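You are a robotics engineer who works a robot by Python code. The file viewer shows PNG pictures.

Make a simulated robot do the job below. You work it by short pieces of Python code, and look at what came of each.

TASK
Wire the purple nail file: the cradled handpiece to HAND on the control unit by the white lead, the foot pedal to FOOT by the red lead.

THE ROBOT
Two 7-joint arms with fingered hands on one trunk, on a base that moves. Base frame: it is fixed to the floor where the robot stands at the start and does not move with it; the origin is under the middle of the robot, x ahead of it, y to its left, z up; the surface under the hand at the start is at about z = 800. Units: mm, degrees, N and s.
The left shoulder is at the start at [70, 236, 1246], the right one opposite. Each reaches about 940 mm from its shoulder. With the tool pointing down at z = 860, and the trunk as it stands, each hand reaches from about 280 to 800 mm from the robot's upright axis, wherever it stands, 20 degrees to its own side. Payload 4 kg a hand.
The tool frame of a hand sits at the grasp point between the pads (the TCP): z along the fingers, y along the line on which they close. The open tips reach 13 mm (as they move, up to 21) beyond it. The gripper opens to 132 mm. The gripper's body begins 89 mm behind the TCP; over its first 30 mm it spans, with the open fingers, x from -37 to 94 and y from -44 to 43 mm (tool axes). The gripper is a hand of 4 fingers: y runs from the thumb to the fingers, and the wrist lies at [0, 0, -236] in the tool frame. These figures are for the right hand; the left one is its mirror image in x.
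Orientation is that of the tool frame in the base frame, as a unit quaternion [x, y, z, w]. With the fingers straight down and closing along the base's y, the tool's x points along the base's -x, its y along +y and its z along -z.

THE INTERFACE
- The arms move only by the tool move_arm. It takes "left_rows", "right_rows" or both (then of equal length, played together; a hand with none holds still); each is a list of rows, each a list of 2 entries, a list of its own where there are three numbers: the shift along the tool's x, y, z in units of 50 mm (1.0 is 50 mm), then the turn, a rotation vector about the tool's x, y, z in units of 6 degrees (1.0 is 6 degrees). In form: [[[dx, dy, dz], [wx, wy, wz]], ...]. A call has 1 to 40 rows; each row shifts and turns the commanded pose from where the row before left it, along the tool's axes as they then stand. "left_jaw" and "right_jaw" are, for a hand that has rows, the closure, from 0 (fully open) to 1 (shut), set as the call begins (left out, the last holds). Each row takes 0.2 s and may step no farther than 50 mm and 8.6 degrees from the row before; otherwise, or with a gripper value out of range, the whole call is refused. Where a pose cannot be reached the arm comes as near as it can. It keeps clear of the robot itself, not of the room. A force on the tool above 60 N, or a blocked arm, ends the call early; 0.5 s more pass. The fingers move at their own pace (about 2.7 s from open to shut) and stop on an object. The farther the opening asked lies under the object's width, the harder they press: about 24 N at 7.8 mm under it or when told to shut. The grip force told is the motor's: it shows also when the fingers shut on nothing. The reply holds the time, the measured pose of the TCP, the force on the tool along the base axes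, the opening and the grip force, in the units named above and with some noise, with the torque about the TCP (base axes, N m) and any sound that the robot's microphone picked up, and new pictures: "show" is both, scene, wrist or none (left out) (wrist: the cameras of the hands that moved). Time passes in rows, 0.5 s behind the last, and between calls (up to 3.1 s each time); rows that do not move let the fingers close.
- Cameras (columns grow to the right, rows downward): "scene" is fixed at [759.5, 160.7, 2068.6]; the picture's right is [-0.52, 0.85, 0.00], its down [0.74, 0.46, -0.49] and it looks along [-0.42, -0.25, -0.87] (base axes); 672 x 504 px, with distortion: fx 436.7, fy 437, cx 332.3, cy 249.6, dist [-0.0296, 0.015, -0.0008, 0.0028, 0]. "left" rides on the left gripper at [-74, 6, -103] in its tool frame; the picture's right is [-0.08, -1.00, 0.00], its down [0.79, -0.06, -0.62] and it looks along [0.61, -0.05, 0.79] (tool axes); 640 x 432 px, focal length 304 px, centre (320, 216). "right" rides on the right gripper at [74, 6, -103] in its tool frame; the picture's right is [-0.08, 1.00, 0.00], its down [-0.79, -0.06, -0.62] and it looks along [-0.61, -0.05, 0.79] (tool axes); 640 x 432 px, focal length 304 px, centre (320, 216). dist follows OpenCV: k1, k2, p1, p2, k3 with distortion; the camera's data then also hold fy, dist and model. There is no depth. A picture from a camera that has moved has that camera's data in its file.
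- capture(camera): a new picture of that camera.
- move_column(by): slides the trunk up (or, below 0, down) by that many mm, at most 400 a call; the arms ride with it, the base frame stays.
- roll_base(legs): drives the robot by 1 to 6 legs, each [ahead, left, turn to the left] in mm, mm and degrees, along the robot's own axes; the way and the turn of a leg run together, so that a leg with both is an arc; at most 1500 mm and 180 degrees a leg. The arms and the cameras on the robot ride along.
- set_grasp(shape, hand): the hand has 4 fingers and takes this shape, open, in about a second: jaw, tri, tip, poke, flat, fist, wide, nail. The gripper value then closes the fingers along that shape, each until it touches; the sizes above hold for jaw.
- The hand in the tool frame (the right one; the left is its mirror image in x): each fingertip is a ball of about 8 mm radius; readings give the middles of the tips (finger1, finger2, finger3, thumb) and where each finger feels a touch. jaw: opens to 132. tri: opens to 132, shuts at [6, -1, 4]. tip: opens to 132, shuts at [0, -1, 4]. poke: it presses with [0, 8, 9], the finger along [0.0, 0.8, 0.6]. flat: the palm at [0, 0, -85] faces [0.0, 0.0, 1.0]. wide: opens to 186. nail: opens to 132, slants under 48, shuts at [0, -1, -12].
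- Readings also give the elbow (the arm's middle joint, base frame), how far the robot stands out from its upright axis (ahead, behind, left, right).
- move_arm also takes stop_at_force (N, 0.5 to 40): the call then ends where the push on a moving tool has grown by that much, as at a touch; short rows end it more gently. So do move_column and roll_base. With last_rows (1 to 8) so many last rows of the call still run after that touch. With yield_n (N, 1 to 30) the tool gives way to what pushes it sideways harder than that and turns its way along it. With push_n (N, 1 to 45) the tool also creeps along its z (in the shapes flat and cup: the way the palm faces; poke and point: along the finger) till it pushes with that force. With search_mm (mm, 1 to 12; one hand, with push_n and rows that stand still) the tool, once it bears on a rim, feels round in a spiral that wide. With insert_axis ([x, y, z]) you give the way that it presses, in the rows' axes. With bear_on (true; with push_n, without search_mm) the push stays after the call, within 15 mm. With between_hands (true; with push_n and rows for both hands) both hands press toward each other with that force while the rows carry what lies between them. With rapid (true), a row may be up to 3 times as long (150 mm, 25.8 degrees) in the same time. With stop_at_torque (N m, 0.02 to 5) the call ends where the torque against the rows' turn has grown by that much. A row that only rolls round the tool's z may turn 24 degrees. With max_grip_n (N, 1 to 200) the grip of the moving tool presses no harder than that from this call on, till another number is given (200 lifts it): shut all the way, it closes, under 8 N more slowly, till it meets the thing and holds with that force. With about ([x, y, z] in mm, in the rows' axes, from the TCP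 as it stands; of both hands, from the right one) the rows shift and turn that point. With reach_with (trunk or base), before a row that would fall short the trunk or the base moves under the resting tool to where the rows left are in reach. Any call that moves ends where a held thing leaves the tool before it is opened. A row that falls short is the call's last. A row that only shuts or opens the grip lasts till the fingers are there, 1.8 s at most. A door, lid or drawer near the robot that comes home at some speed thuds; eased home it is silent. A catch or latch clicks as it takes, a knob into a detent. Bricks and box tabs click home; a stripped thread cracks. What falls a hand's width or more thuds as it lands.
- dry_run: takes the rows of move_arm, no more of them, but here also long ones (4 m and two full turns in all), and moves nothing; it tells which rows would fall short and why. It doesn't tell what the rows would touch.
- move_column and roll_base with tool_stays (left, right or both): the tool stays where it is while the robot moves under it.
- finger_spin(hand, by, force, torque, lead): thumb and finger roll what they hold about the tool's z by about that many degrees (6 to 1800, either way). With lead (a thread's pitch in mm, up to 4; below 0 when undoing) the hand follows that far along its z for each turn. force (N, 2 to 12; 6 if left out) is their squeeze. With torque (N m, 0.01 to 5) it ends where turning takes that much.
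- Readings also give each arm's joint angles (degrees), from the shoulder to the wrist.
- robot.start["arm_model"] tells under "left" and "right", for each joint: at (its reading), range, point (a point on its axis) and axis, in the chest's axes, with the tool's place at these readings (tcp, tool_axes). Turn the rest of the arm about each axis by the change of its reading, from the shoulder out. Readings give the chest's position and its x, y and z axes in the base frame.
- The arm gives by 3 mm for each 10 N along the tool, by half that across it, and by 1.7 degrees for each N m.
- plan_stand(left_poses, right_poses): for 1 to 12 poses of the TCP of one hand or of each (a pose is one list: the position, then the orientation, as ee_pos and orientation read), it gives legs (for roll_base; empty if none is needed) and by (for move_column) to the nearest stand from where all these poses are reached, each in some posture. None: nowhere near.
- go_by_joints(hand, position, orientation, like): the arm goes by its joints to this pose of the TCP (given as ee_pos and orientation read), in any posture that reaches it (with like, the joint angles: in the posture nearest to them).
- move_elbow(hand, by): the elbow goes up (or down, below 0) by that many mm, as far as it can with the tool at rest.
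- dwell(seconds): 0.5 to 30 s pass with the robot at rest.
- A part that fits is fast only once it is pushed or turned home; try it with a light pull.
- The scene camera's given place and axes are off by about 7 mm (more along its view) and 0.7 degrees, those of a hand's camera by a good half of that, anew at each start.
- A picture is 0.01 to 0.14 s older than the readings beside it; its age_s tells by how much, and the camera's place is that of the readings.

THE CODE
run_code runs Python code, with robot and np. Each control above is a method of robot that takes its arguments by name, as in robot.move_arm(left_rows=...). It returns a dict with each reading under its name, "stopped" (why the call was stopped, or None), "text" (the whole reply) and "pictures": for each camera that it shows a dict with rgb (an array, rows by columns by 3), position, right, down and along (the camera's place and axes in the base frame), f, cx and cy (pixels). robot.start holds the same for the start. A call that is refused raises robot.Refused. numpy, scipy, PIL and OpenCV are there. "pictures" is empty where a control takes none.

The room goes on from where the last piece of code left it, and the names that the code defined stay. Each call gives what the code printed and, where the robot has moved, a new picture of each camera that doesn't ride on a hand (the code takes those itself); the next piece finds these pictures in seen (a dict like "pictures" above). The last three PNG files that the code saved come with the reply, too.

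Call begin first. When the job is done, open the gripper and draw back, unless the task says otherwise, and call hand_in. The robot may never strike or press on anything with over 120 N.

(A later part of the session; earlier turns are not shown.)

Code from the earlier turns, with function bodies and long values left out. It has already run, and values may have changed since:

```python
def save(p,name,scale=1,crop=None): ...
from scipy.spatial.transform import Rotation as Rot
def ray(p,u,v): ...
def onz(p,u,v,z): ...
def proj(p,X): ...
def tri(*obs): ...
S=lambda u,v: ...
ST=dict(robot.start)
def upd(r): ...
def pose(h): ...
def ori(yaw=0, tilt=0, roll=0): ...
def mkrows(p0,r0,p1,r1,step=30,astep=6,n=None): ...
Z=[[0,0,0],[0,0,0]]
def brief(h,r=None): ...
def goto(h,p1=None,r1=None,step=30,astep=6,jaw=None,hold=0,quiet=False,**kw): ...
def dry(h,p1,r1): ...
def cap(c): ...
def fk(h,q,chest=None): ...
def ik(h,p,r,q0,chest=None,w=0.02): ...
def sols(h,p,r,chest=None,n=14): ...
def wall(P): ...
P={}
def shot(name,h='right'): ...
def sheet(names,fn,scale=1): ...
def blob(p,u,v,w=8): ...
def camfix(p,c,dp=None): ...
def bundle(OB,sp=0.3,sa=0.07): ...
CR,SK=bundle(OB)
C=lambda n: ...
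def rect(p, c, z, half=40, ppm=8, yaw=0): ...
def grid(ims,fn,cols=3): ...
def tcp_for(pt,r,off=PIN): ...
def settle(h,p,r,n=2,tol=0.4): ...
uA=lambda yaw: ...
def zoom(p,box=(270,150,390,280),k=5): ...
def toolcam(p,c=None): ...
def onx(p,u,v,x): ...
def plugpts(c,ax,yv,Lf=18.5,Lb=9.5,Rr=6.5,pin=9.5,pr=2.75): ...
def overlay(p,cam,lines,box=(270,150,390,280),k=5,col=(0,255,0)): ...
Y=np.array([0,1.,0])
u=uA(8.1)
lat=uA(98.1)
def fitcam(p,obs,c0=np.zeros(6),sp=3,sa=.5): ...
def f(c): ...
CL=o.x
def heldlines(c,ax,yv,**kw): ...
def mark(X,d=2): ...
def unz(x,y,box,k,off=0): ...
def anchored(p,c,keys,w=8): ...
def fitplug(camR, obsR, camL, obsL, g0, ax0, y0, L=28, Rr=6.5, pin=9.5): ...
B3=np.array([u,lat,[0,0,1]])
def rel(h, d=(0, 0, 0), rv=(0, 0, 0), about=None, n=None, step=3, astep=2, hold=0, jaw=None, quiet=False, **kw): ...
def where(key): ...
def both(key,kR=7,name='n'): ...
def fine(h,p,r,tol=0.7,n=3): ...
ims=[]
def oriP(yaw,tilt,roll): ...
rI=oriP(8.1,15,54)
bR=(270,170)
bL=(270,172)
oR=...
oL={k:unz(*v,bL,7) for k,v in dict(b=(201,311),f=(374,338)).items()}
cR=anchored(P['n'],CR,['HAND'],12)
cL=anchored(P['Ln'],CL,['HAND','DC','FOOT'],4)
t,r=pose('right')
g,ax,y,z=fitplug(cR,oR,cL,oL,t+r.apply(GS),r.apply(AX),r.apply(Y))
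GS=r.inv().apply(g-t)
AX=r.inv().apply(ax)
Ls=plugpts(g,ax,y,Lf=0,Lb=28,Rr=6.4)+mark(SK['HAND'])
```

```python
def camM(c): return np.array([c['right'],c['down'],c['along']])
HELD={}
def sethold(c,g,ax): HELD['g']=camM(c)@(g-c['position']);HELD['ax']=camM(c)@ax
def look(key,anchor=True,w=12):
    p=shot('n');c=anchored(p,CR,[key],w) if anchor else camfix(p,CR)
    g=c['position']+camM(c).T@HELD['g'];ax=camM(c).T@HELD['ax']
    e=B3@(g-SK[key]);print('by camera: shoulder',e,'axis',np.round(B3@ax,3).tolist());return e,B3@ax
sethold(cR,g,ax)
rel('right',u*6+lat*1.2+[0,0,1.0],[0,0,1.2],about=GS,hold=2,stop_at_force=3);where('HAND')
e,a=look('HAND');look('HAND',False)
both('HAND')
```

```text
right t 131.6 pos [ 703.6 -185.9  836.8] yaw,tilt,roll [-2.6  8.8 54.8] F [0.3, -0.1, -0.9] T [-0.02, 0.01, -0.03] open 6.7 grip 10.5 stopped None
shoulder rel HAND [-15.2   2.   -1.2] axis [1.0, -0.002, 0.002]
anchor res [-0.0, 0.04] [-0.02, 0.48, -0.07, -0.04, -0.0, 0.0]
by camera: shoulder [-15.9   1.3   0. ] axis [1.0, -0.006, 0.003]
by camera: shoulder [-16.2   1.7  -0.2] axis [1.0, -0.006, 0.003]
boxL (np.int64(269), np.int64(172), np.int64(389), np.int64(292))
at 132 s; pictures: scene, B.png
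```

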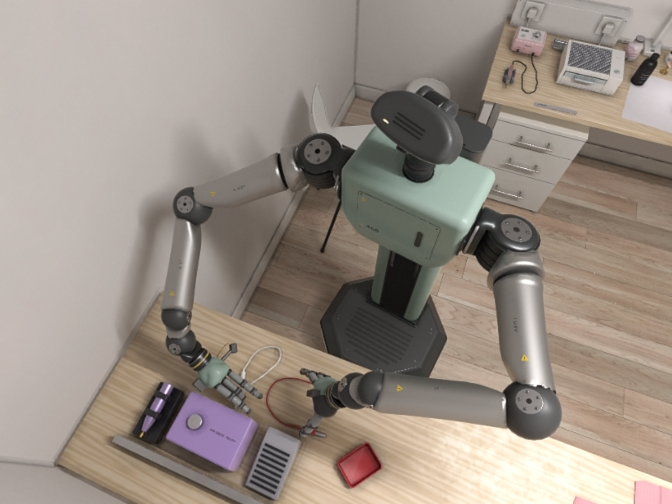

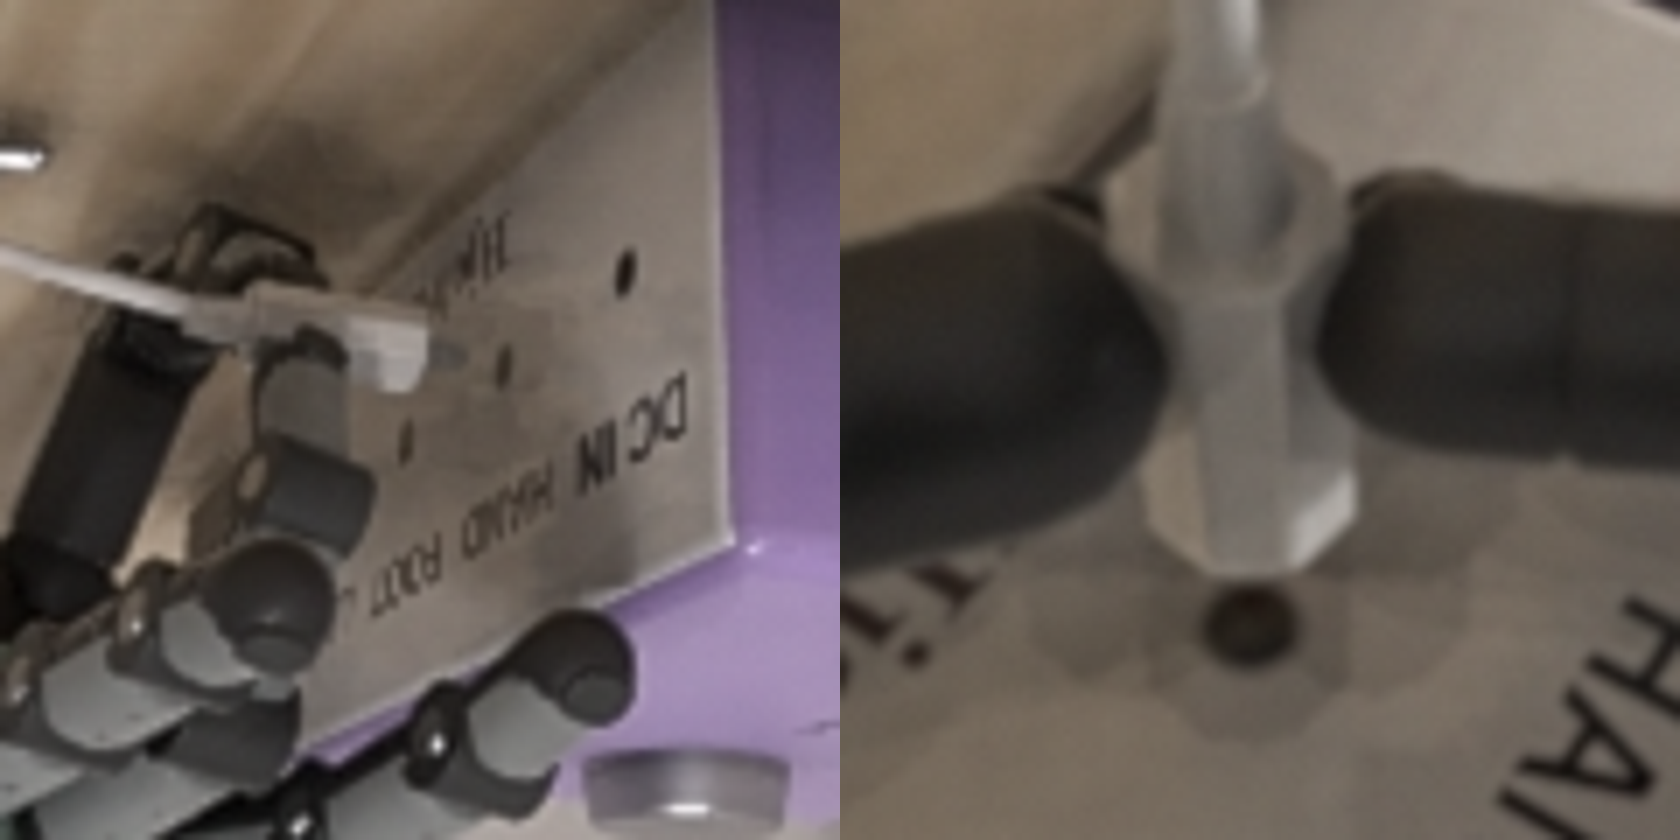

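```python
rel('right',u*4-lat*1.2,hold=1,stop_at_force=3);where('HAND');e,a=look('HAND',False)
if np.hypot(e[1],e[2])>0.9:
    rel('right',-lat*e[1]*.7+[0,0,-e[2]*.7],hold=1);where('HAND');e,a=look('HAND',False)
r=rel('right',u*8,step=1,hold=2,stop_at_force=3);where('HAND');e,a=look('HAND',False);print(r.get('right_touch'))
both('HAND')
```

```text
right t 132.4 pos [ 707.9 -188.4  835.9] yaw,tilt,roll [-2.6  8.8 54.8] F [-0.6, -0.5, -0.3] T [0.02, 0.03, -0.01] open 6.7 grip 10.8 stopped None
shoulder rel HAND [-11.3  -1.1  -2.1] axis [1.0, -0.002, 0.002]
by camera: shoulder [-11.3  -0.    1.4] axis [1.0, -0.005, 0.003]
right t 132.9 pos [ 708.  -187.6  836.1] yaw,tilt,roll [-2.6  8.8 54.8] F [0.5, -0.2, -1.0] T [-0.03, -0.06, 0.03] open 6.7 grip 10.8 stopped None
shoulder rel HAND [-11.1  -0.3  -1.9] axis [1.0, -0.002, 0.002]
by camera: shoulder [-11.   -1.8  -1.1] axis [1.0, -0.006, 0.002]
right t 135.3 pos [ 714.2 -186.4  835.4] yaw,tilt,roll [-2.6  8.8 54.8] F [-1.6, 1.2, 1.3] T [0.01, -0.05, -0.02] open 6.3 grip 18.0 stopped stopped in row 9 (right hand): the force on the tool changed by as much as was asked; the commanded pose now lies on the row's line, as far along as the tool got
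shoulder rel HAND [-4.8 -0.  -2.6] axis [1.0, -0.002, 0.002]
by camera: shoulder [-7.5 -0.8 -0.4] axis [1.0, -0.005, 0.002]
[None, [-1.0, 5.5, -8.4], None, [-0.1, -8.0, -9.5]]
boxL (np.int64(270), np.int64(172), np.int64(390), np.int64(292))
at 135 s; pictures: scene, B.png
```

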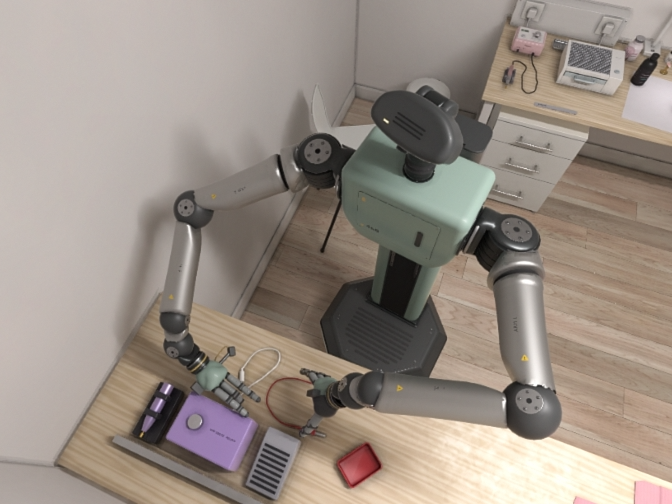

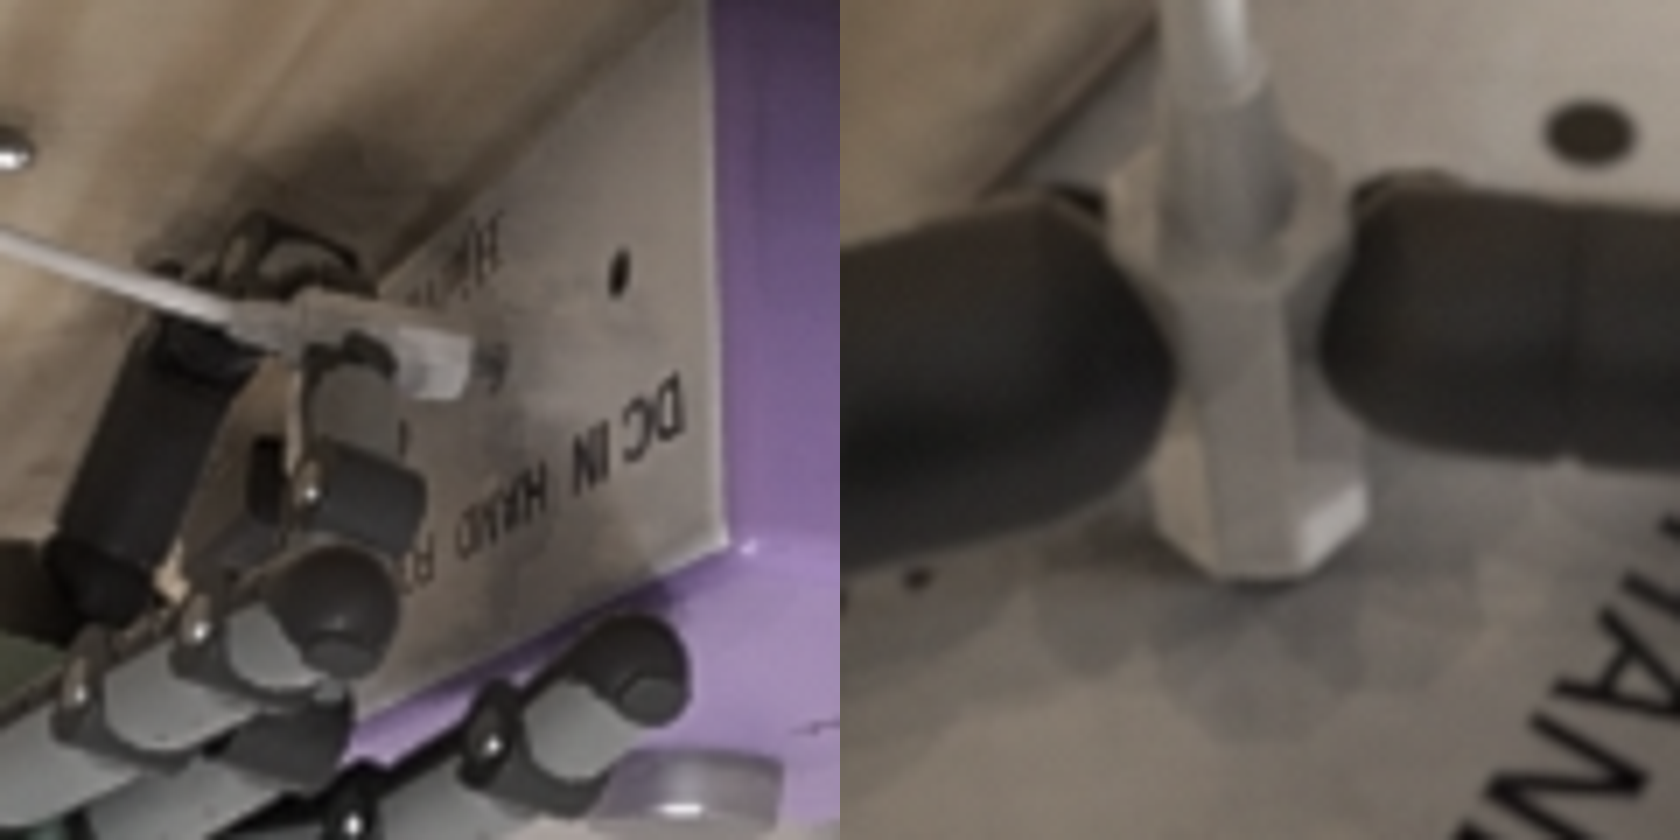

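```python
r=rel('right',u*4+lat*0.6+[0,0,0.7],step=0.7,hold=3,stop_at_force=8);where('HAND');look('HAND',False);print(r.get('right_touch'));print([l for l in r['text'].split('\n') if 'sound' in l or 'mean' in l or 'click' in l])
both('HAND')
```

```text
right t 137.3 pos [ 713.8 -186.   834.6] yaw,tilt,roll [-2.6  8.7 54.8] F [-4.0, 0.7, 0.6] T [-0.02, 0.01, -0.07] open 6.2 grip 23.9 stopped None
shoulder rel HAND [-5.1  0.5 -3.5] axis [1.0, -0.001, 0.001]
by camera: shoulder [-4.6 -0.9  0.2] axis [1.0, -0.006, 0.0]
[None, [-1.6, 5.3, -7.6], None, [-0.9, -7.7, -8.5]]
['left_mean force: [0.34, -0.01, -0.09]', 'right_mean force: [-4.66, 0.05, -0.24]']
boxL (np.int64(270), np.int64(172), np.int64(390), np.int64(292))
at 137 s; pictures: scene, B.png
```

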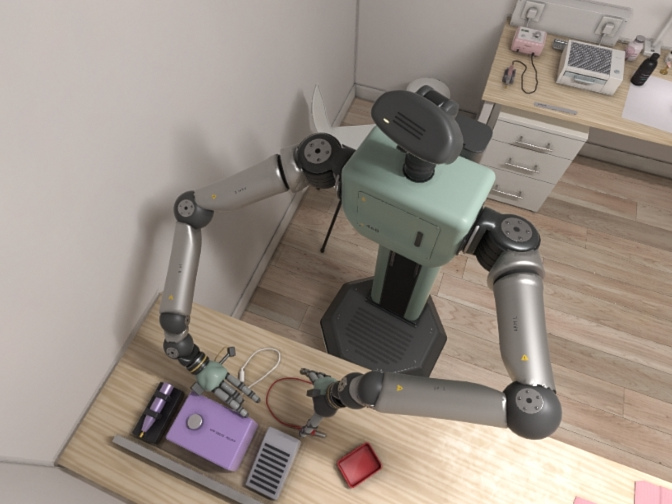

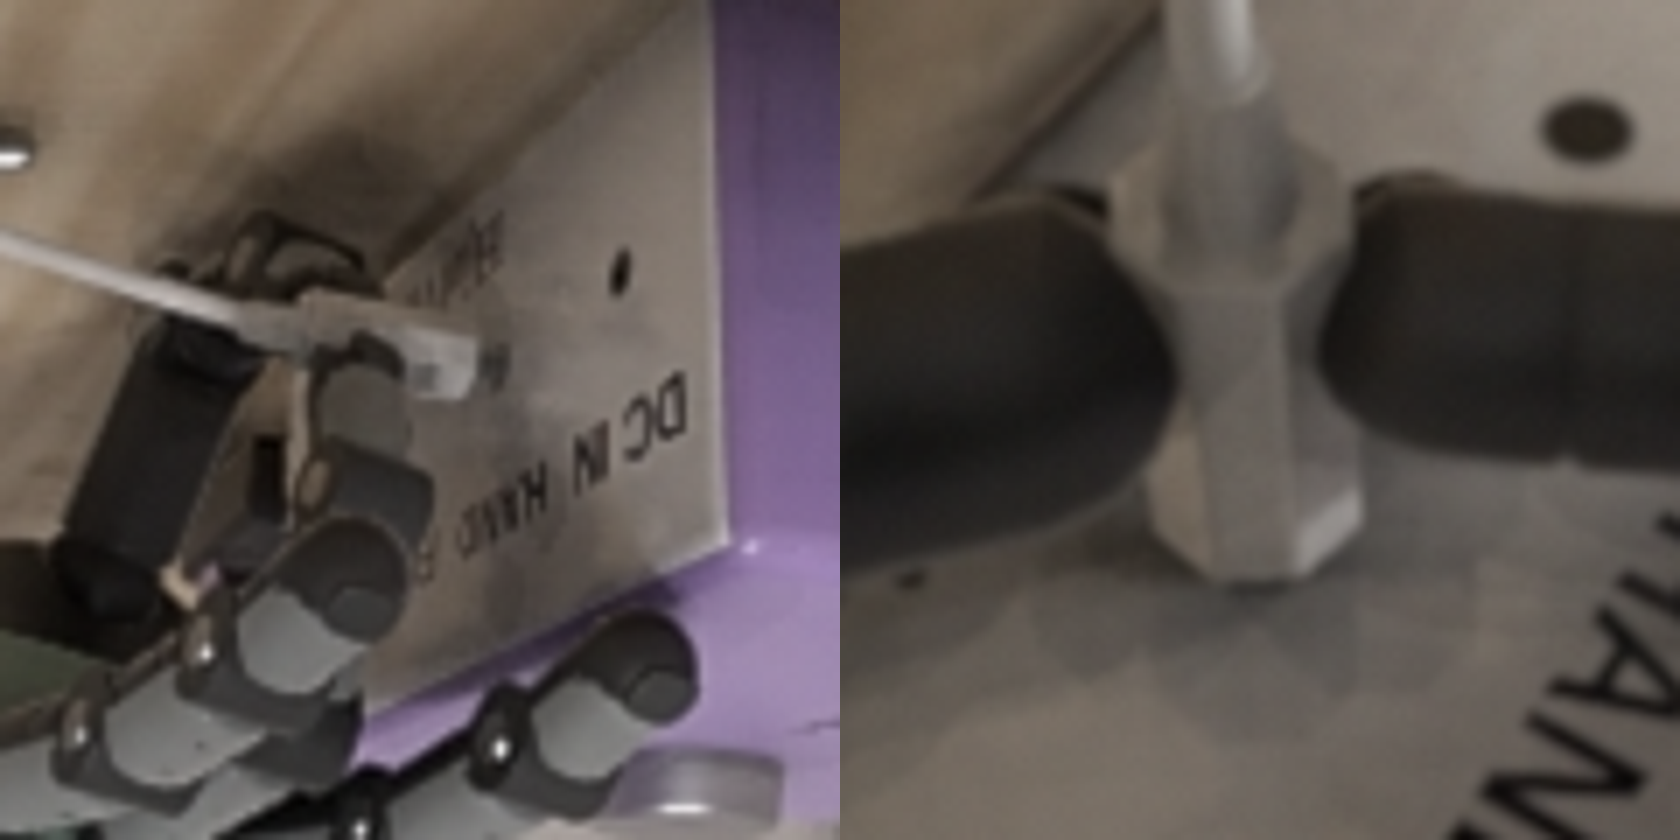

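```python
def extra(r): print([l for l in r['text'].split('\n') if any(w in l for w in('sound','right_mean','click','heard','right_touch'))])
for i in range(2):
    r=rel('right',u*3,step=0.7,hold=3,stop_at_force=8);where('HAND');extra(r)
    if r['stopped'] or r['right_mean force'][0]<-11: break
both('HAND')
```

```text
right t 139.1 pos [ 715.6 -185.6  834.5] yaw,tilt,roll [-2.7  8.6 54.9] F [-10.2, -0.3, 0.5] T [-0.03, -0.08, -0.07] open 6.2 grip 23.2 stopped None
shoulder rel HAND [-3.3  0.6 -3.6] axis [1.0, -0.002, -0.002]
['right_mean force: [-9.65, -0.5, 0.93]', 'right_touch: [-, [-1.9, 5.1, -8.5], -, [0.1, -6.7, -9.7]]']
right t 140.9 pos [ 720.  -185.6  835.4] yaw,tilt,roll [-2.7  8.4 54.8] F [-9.0, -1.4, -1.3] T [0.01, -0.05, -0.04] open 6.3 grip 23.5 stopped None
shoulder rel HAND [ 1.  -0.  -2.8] axis [1.0, -0.003, -0.005]
['right_mean force: [-8.96, -0.88, -0.82]', 'right_touch: [-, [-2.3, 5.5, -7.8], -, [-0.3, -7.0, -9.6]]']
boxL (np.int64(270), np.int64(172), np.int64(390), np.int64(292))
at 141 s; pictures: scene, B.png
```

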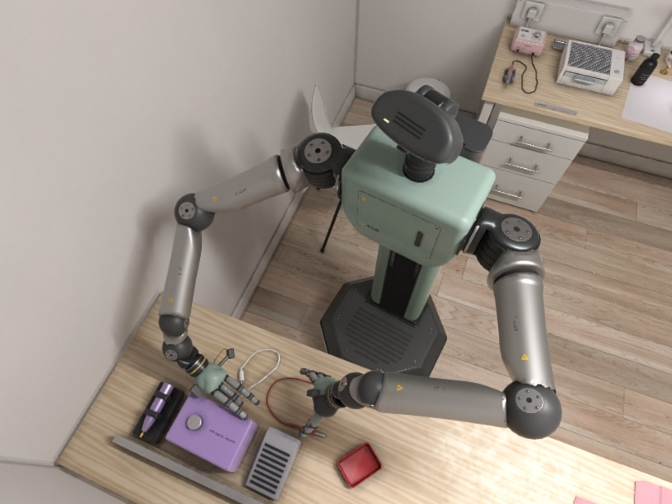

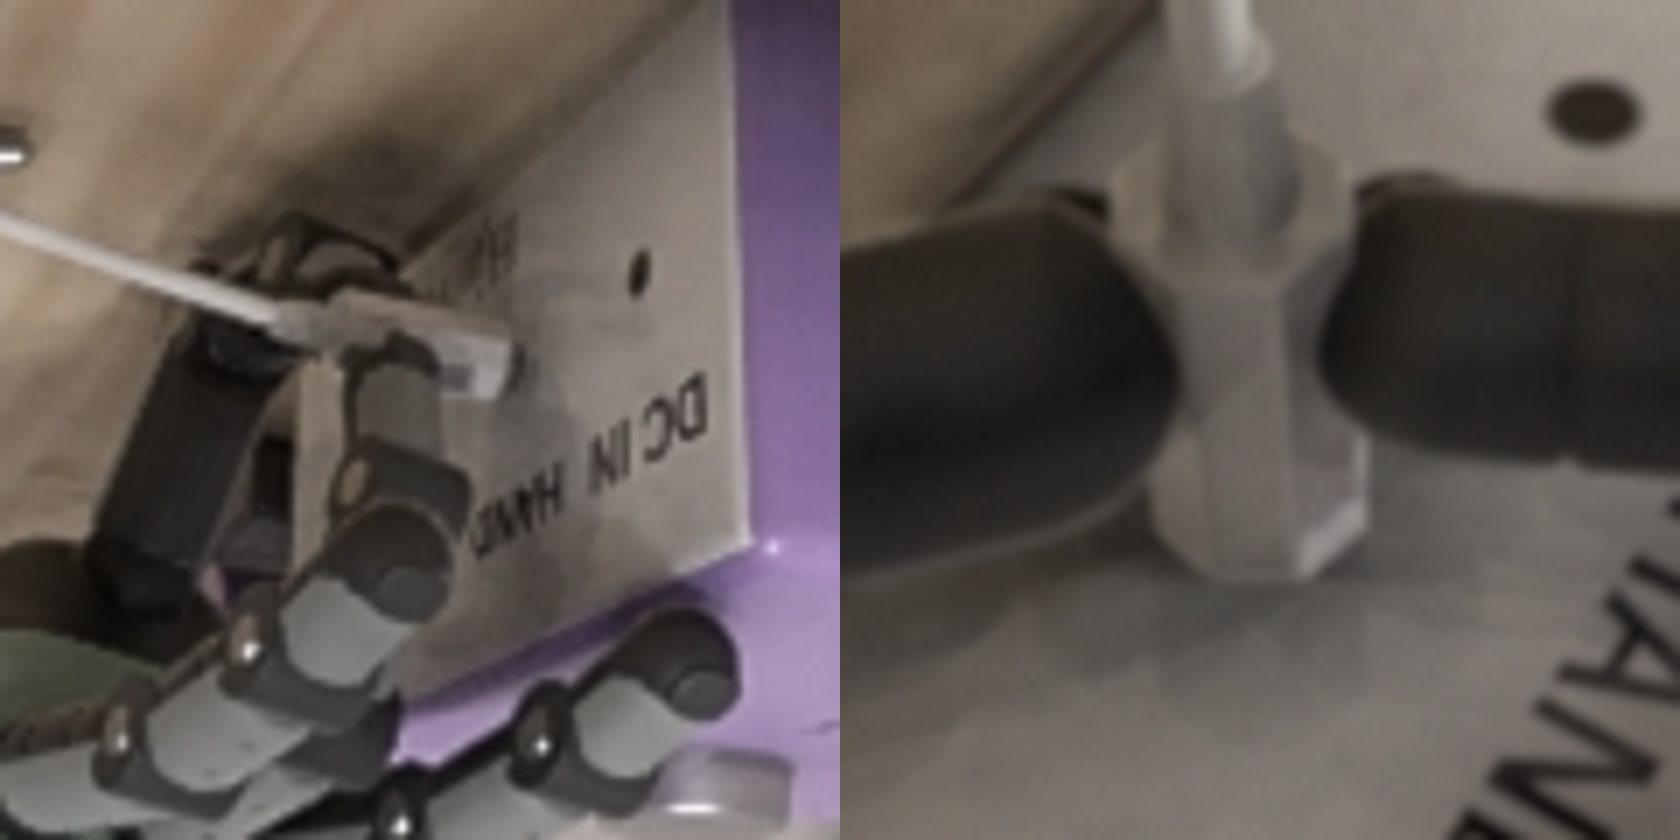

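```python
O0=SK['HAND'].copy();O0[2]=0
f_=lambda X:B3@(X-O0)
print('unit back top',f_(onz(C('a'),592/2,552/2,888)),f_(onz(C('a'),870/2,540/2,888)),f_(onz(C('h'),1054-640,829-432,888)),f_(onz(C('g'),395,811-432,888)))
print('unit front top',f_(onz(C('a'),562/2,401/2,888)),f_(onz(C('a'),903/2,380/2,888)))
print('rail end bottom',f_(onz(C('c'),537/2,472/2,801)),f_(onz(C('d'),742/2,473/2,801)),f_(onz(C('c'),700/2,460/2,801)))
print('rail top',f_(tri((C('a'),430/2,556/2),(C('c'),535/2,524/2))[0]))
print('cradle back',f_(onz(C('a'),546/2,512/2,813)),f_(onz(C('c'),692/2,475/2,813)))
save(seen['scene'],'s.png',5,(100,350,330,504));save(P['a'],'r.png',4,(190,220,520,310))
```

```text
unit back top [ 128.7 -113.7  888. ] [131.7  74.4 888. ] [127.6  72.9 888. ] [125.6  71.2 888. ]
unit front top [   1.5 -113.7  888. ] [  2.7  72.9 888. ]
rail end bottom [ 175.6 -259.9  801. ] [200.8 201.9 801. ] [ 172.9 -153.5  801. ]
rail top [ 188.3 -262.   831.7]
cradle back [ 163.  -161.1  813. ] [ 168.1 -159.4  813. ]
at 141 s; pictures: s.png, r.png
```

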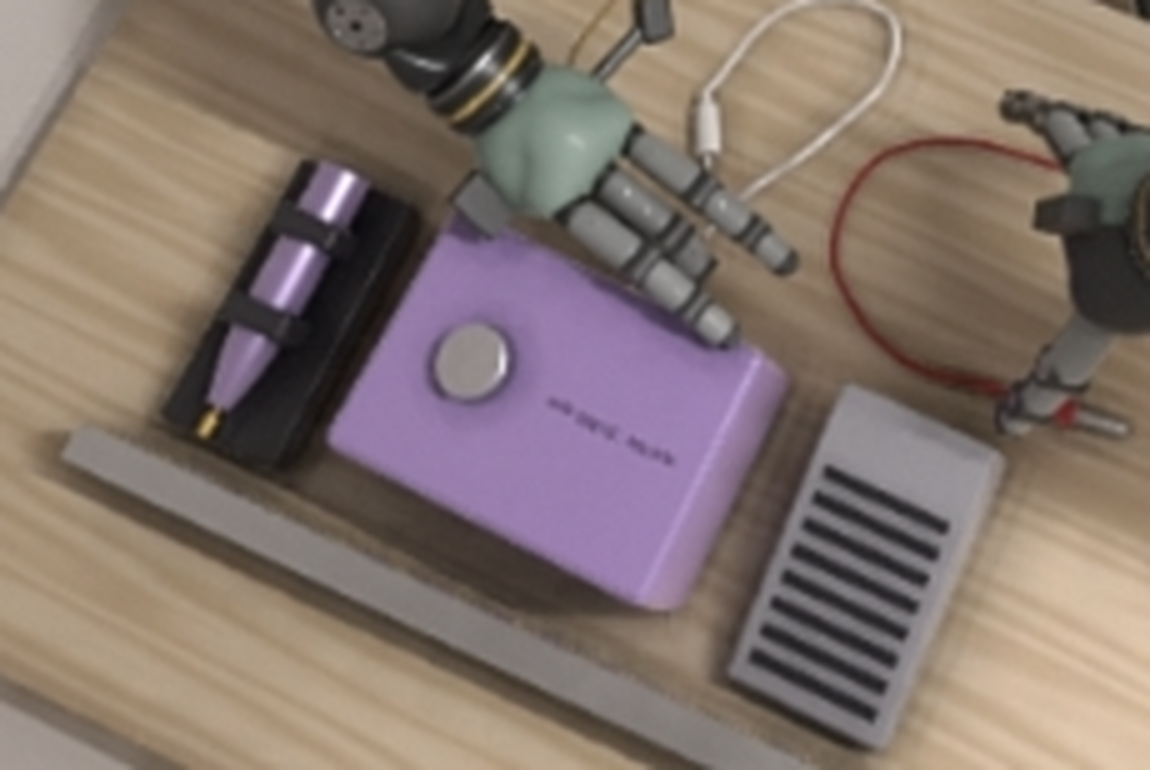

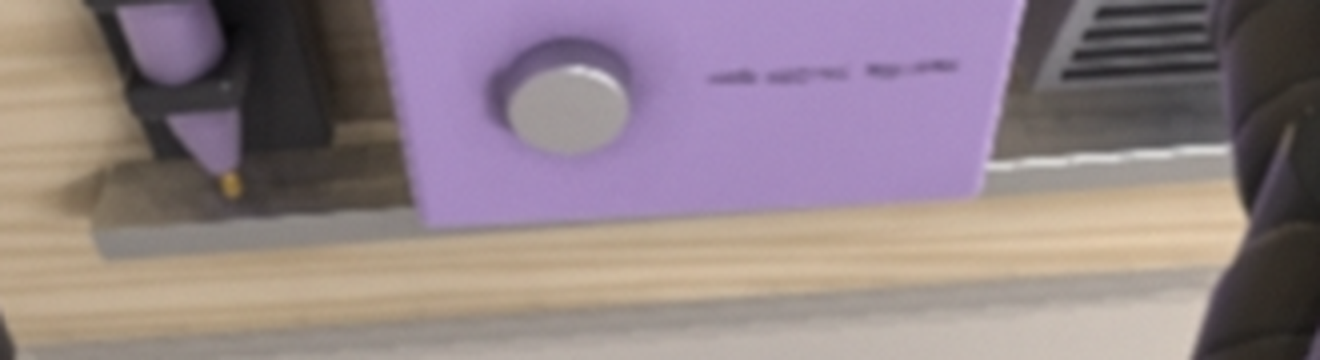

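```python
r=rel('right',-u*3,step=1,hold=3);extra(r);where('HAND')
W=lambda a,l,z:O0+u*a+lat*l+np.array([0,0,z])
print('knob',f_(tri((C('a'),664/2,494/2),(C('i'),345,1156-864),(C('h'),887-640,812-432))[0]))
qL=np.array(ST['left_joint angles'])
for yaw,tilt,roll in ((8,0,-25),(8,0,-35),(-30,0,-30),(-30,10,-30),(60,0,-30),(150,0,30),(98,-30,0)):
    rr=ori(yaw,tilt,roll);pp=W(80,35,900)
    q,e,m,el=ik('left',pp,rr,qL);print((yaw,tilt,roll),q,round(e,1),round(m),el,dry('left',pp+[0,0,30],rr).split('\n')[0][:200])
```

```text
right t 142.2 pos [ 719.9 -185.9  835.6] yaw,tilt,roll [-2.5  8.6 54.8] F [-3.2, 0.0, -0.8] T [0.02, 0.0, 0.0] open 6.2 grip 23.6 stopped None
['right_mean force: [-3.3, 0.61, -0.74]', 'right_touch: [-, [-2.0, 5.2, -8.0], -, [-0.6, -6.2, -9.2]]']
shoulder rel HAND [ 0.9 -0.3 -2.5] axis [1.0, 0.0, -0.001]
knob [ 68.1 -61.1 896.2]
(8, 0, -25) [  85.8  -21.  -147.    14.7  -20.9   56.9  -86.4] 3.9 0 [ 473.9   88.2 1202.3] every row is in reach
(8, 0, -35) [  87.1  -12.5 -131.4   25.7  -22.8   47.8  -96.1] 0.0 10 [ 490.8  130.6 1214.4] every row is in reach
(-30, 0, -30) [  83.9  -18.2 -147.    12.6  -10.8   67.  -114.3] 41.7 0 [ 478.5  104.2 1191.2] left hand would fall short: row 15, 16, 17, 18 (row 15: joint 3 at its end (1 is at the shoulder); short by 7.0 mm and 4.0 degrees; no clear posture reaches the last pose from here; it does with the b
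(-30, 10, -30) [  82.6  -17.9 -147.    11.4   -7.    64.6 -116.7] 21.2 0 [ 477.8  106.  1184.1] left hand would fall short: row 17, 18 (row 17: joint 3 at its end (1 is at the shoulder); short by 8.0 mm and 5.0 degrees; no clear posture reaches the last pose from here; it does with the base 100.
(60, 0, -30) [ 77.6  -8.2 -79.8  42.  -57.4 -23.8 -82.8] 0.0 15 [ 490.7  148.9 1184.4] every row is in reach
(150, 0, 30) [  83.9  -18.2 -147.    12.6  -10.8   67.    65.7] 41.7 0 [ 478.5  104.2 1191.2] left hand would fall short: row 6, 7 (row 6: joint 3 at its end (1 is at the shoulder); short by 19.0 mm and 4.0 degrees; no clear posture reaches the last pose from here; it does with the base 200.0 
(98, -30, 0) [  87.4  -16.8 -142.9   21.3  -16.2   53.3    4.6] 0.0 4 [ 483.9  110.1 1212. ] every row is in reach
at 142 s; pictures: scene
```

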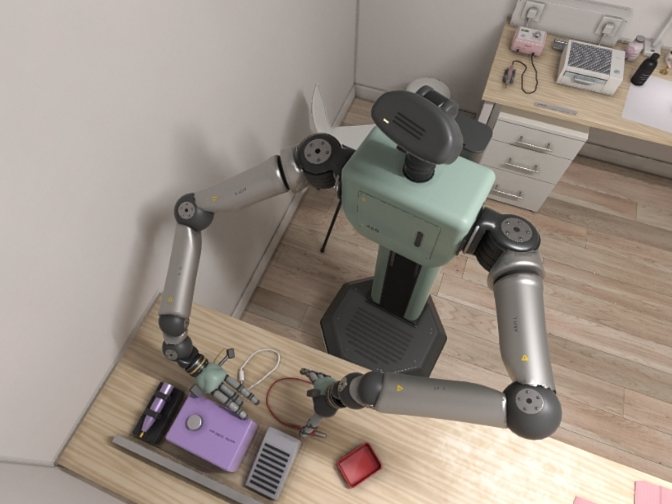

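```python
rH=ori(35,0,-35)
goto('left',[640,40,990],None,step=20,jaw=0.9)
print(dry('left',W(80,35,985),rH).split('\n')[0])
goto('left',W(85,110,1000),rH,step=20,astep=5);print(ST['left_joint angles'],ST['left_elbow'])
goto('left',W(85,35,935),rH,step=12,stop_at_force=5);print(ST['left_joint angles'],ST['left_elbow'],ST['left_fingertips']);brief('right')
save(cap('left'),'l.png',2)
```

```text
left t 143.9 pos [641.6  39.6 989.2] yaw,tilt,roll [115.  -30.1   0. ] F [0.0, -0.1, 0.5] T [0.0, 0.02, 0.02] open 54.7 grip 0.1 stopped None
every row is in reach
left t 147.9 pos [ 808.7  -69.1 1000.2] yaw,tilt,roll [ 34.8   0.  -34.9] F [0.2, -0.1, -0.6] T [0.0, -0.01, 0.0] open 13.1 grip 0.0 stopped None
[109.8, 9.2, -125.9, 73.0, -27.2, 17.9, -67.0] [490.8, 259.6, 1346.5]
left t 152.4 pos [ 817.4 -143.4  933.7] yaw,tilt,roll [ 34.9   0.  -34.9] F [0.0, 0.6, -0.9] T [0.0, -0.01, 0.04] open 13.1 grip 0.0 stopped None
[99.8, -3.4, -126.4, 57.6, -26.0, 17.2, -66.7] [502.0, 186.6, 1287.8] [[-22.6, 14.4, 4.7], [-0.3, 14.1, 5.3], [23.6, 13.5, 4.1], [0.0, -15.7, 4.4]]
right t 152.4 pos [ 719.9 -185.9  835.8] yaw,tilt,roll [-2.5  8.6 54.8] F [-3.1, 0.1, -0.1] T [0.01, 0.0, 0.02] open 6.4 grip 23.4 stopped None
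at 152 s; pictures: scene, l.png
```

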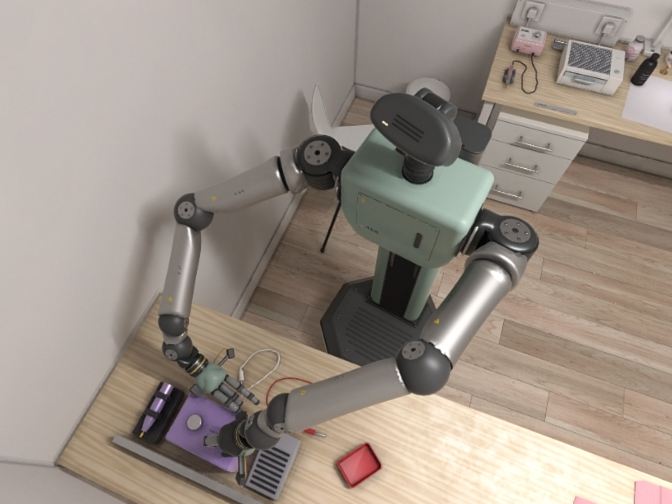

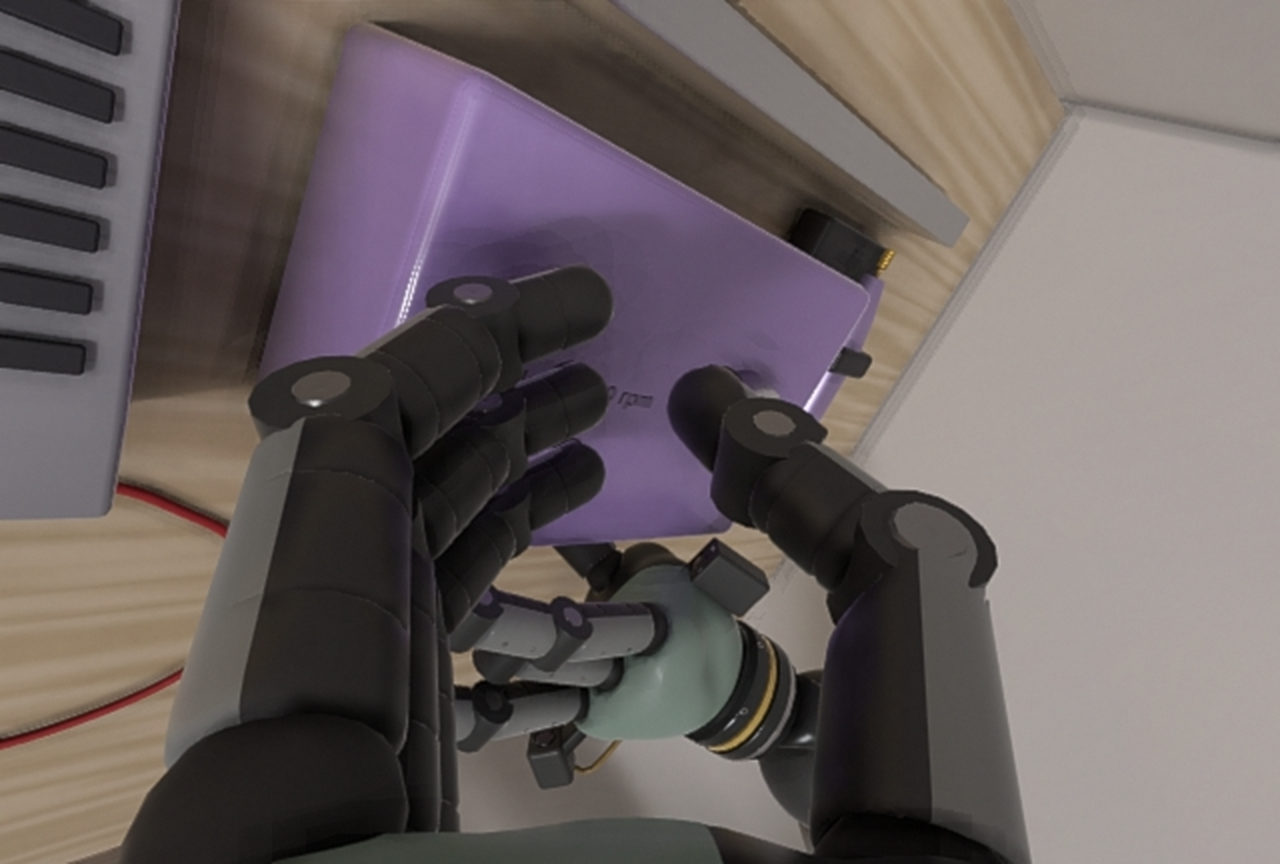

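```python
def mf(r,h='left'): print(h,'mean',r.get(h+'_mean force'),r.get(h+'_touch'))
r=goto('left',W(85,22,915),rH,step=6,stop_at_force=4)
r=rel('left',[0,0,-22],step=1.5,stop_at_force=4);mf(r)
for i in range(5):
    r=rel('left',[0,0,-2.5],step=1,hold=3);mf(r)
    if r['left_mean force'][2]>17: break
brief('right')
save(cap('left'),'l.png',2)
```

```text
left t 153.7 pos [ 817.7 -156.8  917.6] yaw,tilt,roll [ 35.6  -0.  -35.5] F [-0.7, 0.7, 0.0] T [-0.01, -0.02, -0.02] open 13.1 grip 0.0 stopped None
left t 156.1 pos [ 819.9 -156.9  910.4] yaw,tilt,roll [ 35.5   0.1 -35.5] F [1.0, 0.3, 2.8] T [0.06, -0.01, -0.01] open 12.2 grip 0.1 stopped stopped in row 9 (left hand): the force on the tool changed by as much as was asked; the commanded pose now lies on the row's line, as far along as the tool got
left mean None [[-22.5, 19.3, 11.8], [-0.2, 19.0, 12.4], [22.8, 19.0, 12.4], None]
left t 157.7 pos [ 819.9 -156.9  910.2] yaw,tilt,roll [ 35.3  -0.2 -35.6] F [-0.2, 0.3, 7.3] T [0.02, 0.06, -0.02] open 12.4 grip 0.0 stopped None
left mean [-1.21, -0.11, 7.62] [[-22.5, 18.6, 10.9], [0.0, 18.6, 11.3], [22.9, 19.3, 11.2], None]
left t 159.0 pos [ 819.9 -156.8  910.1] yaw,tilt,roll [ 35.4   0.  -35.6] F [-1.8, 0.2, 11.7] T [0.1, 0.1, 0.04] open 12.3 grip 0.0 stopped None
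left mean [-1.75, 0.59, 11.46] [[-22.3, 18.8, 10.9], [0.2, 19.5, 10.6], [23.8, 19.7, 11.0], None]
left t 160.3 pos [ 819.8 -156.7  909.9] yaw,tilt,roll [ 35.4   0.  -35.6] F [-2.1, 2.2, 16.7] T [0.17, 0.11, -0.02] open 12.3 grip 0.1 stopped None
left mean [-1.46, 1.34, 15.85] [[-22.6, 19.0, 10.8], [0.3, 19.1, 10.7], [23.3, 19.6, 11.0], None]
left t 161.7 pos [ 819.9 -156.9  910.1] yaw,tilt,roll [ 35.4   0.1 -35.6] F [-1.0, 3.2, 20.0] T [0.15, 0.15, -0.02] open 12.5 grip 0.0 stopped None
left mean [-2.57, 2.4, 20.13] [[-22.3, 19.3, 10.8], [-0.3, 18.6, 12.0], [23.2, 18.3, 10.3], None]
right t 161.7 pos [ 719.4 -184.2  837.3] yaw,tilt,roll [-2.8  8.9 54.8] F [-0.7, 0.3, 1.2] T [0.03, -0.01, -0.01] open 6.8 grip 10.7 stopped None
at 162 s; pictures: scene, l.png
```

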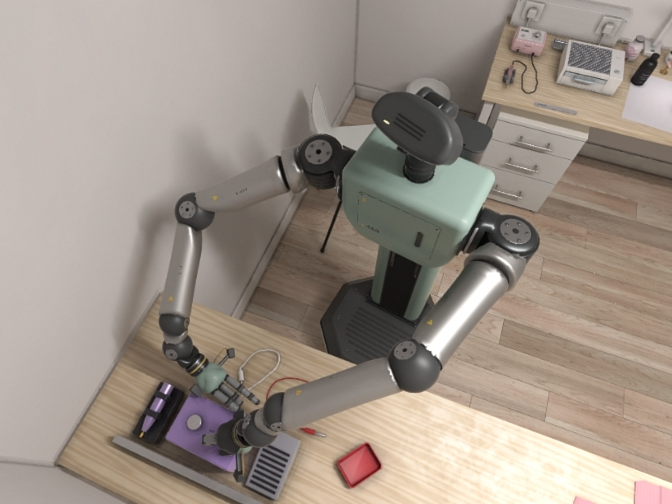

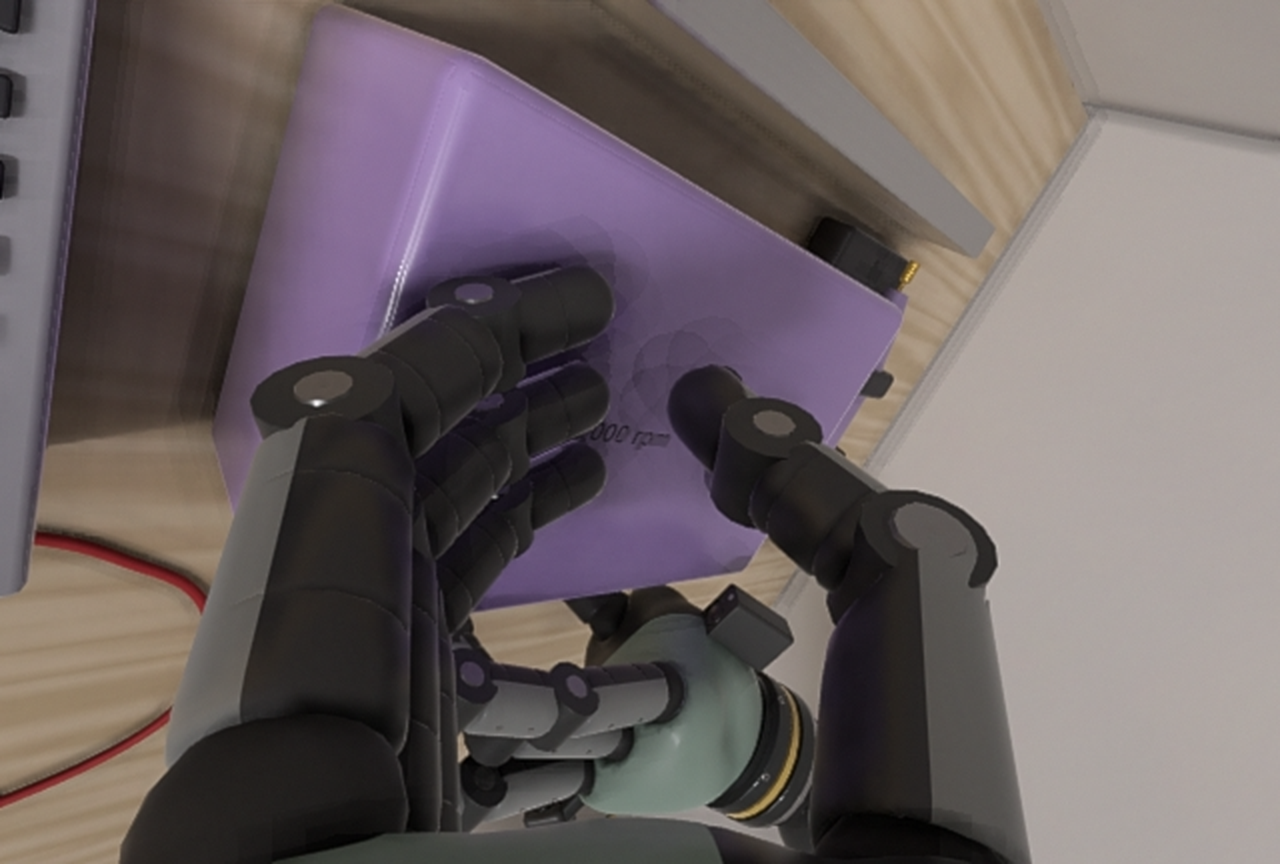

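```python
ims=[zoom(shot('n'),(270,170,390,290),5)]
for i in range(5):
    r=rel('right',u*2.2,step=0.7,hold=3);where('HAND');extra(r);mf(r)
    p=shot('n');print('DC px',np.round(blob(p,377,186,12),2).tolist());ims.append(zoom(p,(270,170,390,290),5))
    if r['stopped'] or r['right_mean force'][0]<-17: break
grid(ims,'A.png',3)
```

```text
right t 163.6 pos [ 718.5 -184.6  835.5] yaw,tilt,roll [-2.7  8.7 54.8] F [-2.4, -0.1, -1.2] T [0.06, 0.03, 0.0] open 6.2 grip 23.7 stopped None
shoulder rel HAND [-0.3  1.2 -2.6] axis [1.0, -0.003, -0.0]
['right_mean force: [-2.47, 0.53, -0.79]', 'right_touch: [-, [-1.5, 5.0, -6.7], -, [-0.9, -8.4, -8.1]]']
left mean [-1.37, 1.67, 19.69] [[-22.8, 18.5, 11.1], [-0.4, 19.7, 10.6], [23.7, 18.6, 11.2], None]
DC px [374.59, 185.4]
right t 165.1 pos [ 719.5 -184.8  836.2] yaw,tilt,roll [-2.5  8.6 54.9] F [-6.4, 0.5, 0.8] T [-0.02, -0.04, 0.01] open 6.1 grip 23.9 stopped None
shoulder rel HAND [ 0.7  0.9 -1.9] axis [1.0, 0.0, -0.001]
['right_mean force: [-6.44, 1.68, 0.97]', 'right_touch: [-, [-1.9, 4.1, -6.8], -, [-1.0, -9.0, -9.5]]']
left mean [-0.6, 0.87, 19.55] [[-23.3, 19.9, 10.9], [0.5, 18.8, 10.9], [23.0, 19.2, 10.7], None]
DC px [375.98, 185.49]
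right t 166.6 pos [ 719.7 -183.5  834.8] yaw,tilt,roll [-2.5  8.5 54.9] F [-11.6, 0.1, 0.1] T [0.01, -0.05, -0.06] open 6.1 grip 24.4 stopped None
shoulder rel HAND [ 1.1  2.1 -3.3] axis [1.0, 0.001, -0.003]
['right_mean force: [-11.97, -0.39, 0.29]', 'right_touch: [-, [-2.4, 4.8, -6.5], -, [-0.8, -8.5, -8.5]]']
left mean [0.07, 0.98, 19.61] [[-23.1, 19.5, 12.3], [-0.3, 20.2, 12.4], [22.7, 20.2, 11.5], None]
DC px [376.56, 185.83]
right t 168.1 pos [ 722.4 -183.9  835.4] yaw,tilt,roll [-2.6  8.5 54.9] F [-9.3, -1.2, -1.6] T [0.02, -0.02, -0.05] open 6.1 grip 24.3 stopped None
shoulder rel HAND [ 3.7  1.3 -2.7] axis [1.0, -0.001, -0.004]
['right_mean force: [-9.4, -1.14, -0.77]', 'right_touch: [-, [-2.3, 4.6, -7.1], -, [-1.2, -8.1, -7.9]]', 'heard: snap']
left mean [-1.32, 1.13, 19.58] [[-22.2, 20.0, 11.4], [1.2, 19.9, 10.9], [24.2, 20.3, 11.0], None]
DC px [376.5, 181.6]
right t 169.6 pos [ 723.2 -183.8  835.4] yaw,tilt,roll [-2.6  8.5 54.9] F [-10.2, -1.0, -0.5] T [0.02, -0.04, -0.04] open 6.1 grip 23.8 stopped None
shoulder rel HAND [ 4.5  1.3 -2.7] axis [1.0, -0.001, -0.004]
['right_mean force: [-11.03, -0.65, -0.73]', 'right_touch: [-, [-2.4, 4.8, -7.5], -, [-1.1, -8.2, -8.0]]']
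left mean [-1.04, 1.34, 19.2] [[-21.7, 19.0, 11.5], [1.1, 18.9, 11.3], [23.9, 19.2, 11.3], None]
DC px [376.62, 180.34]
at 170 s; pictures: scene, A.png
```

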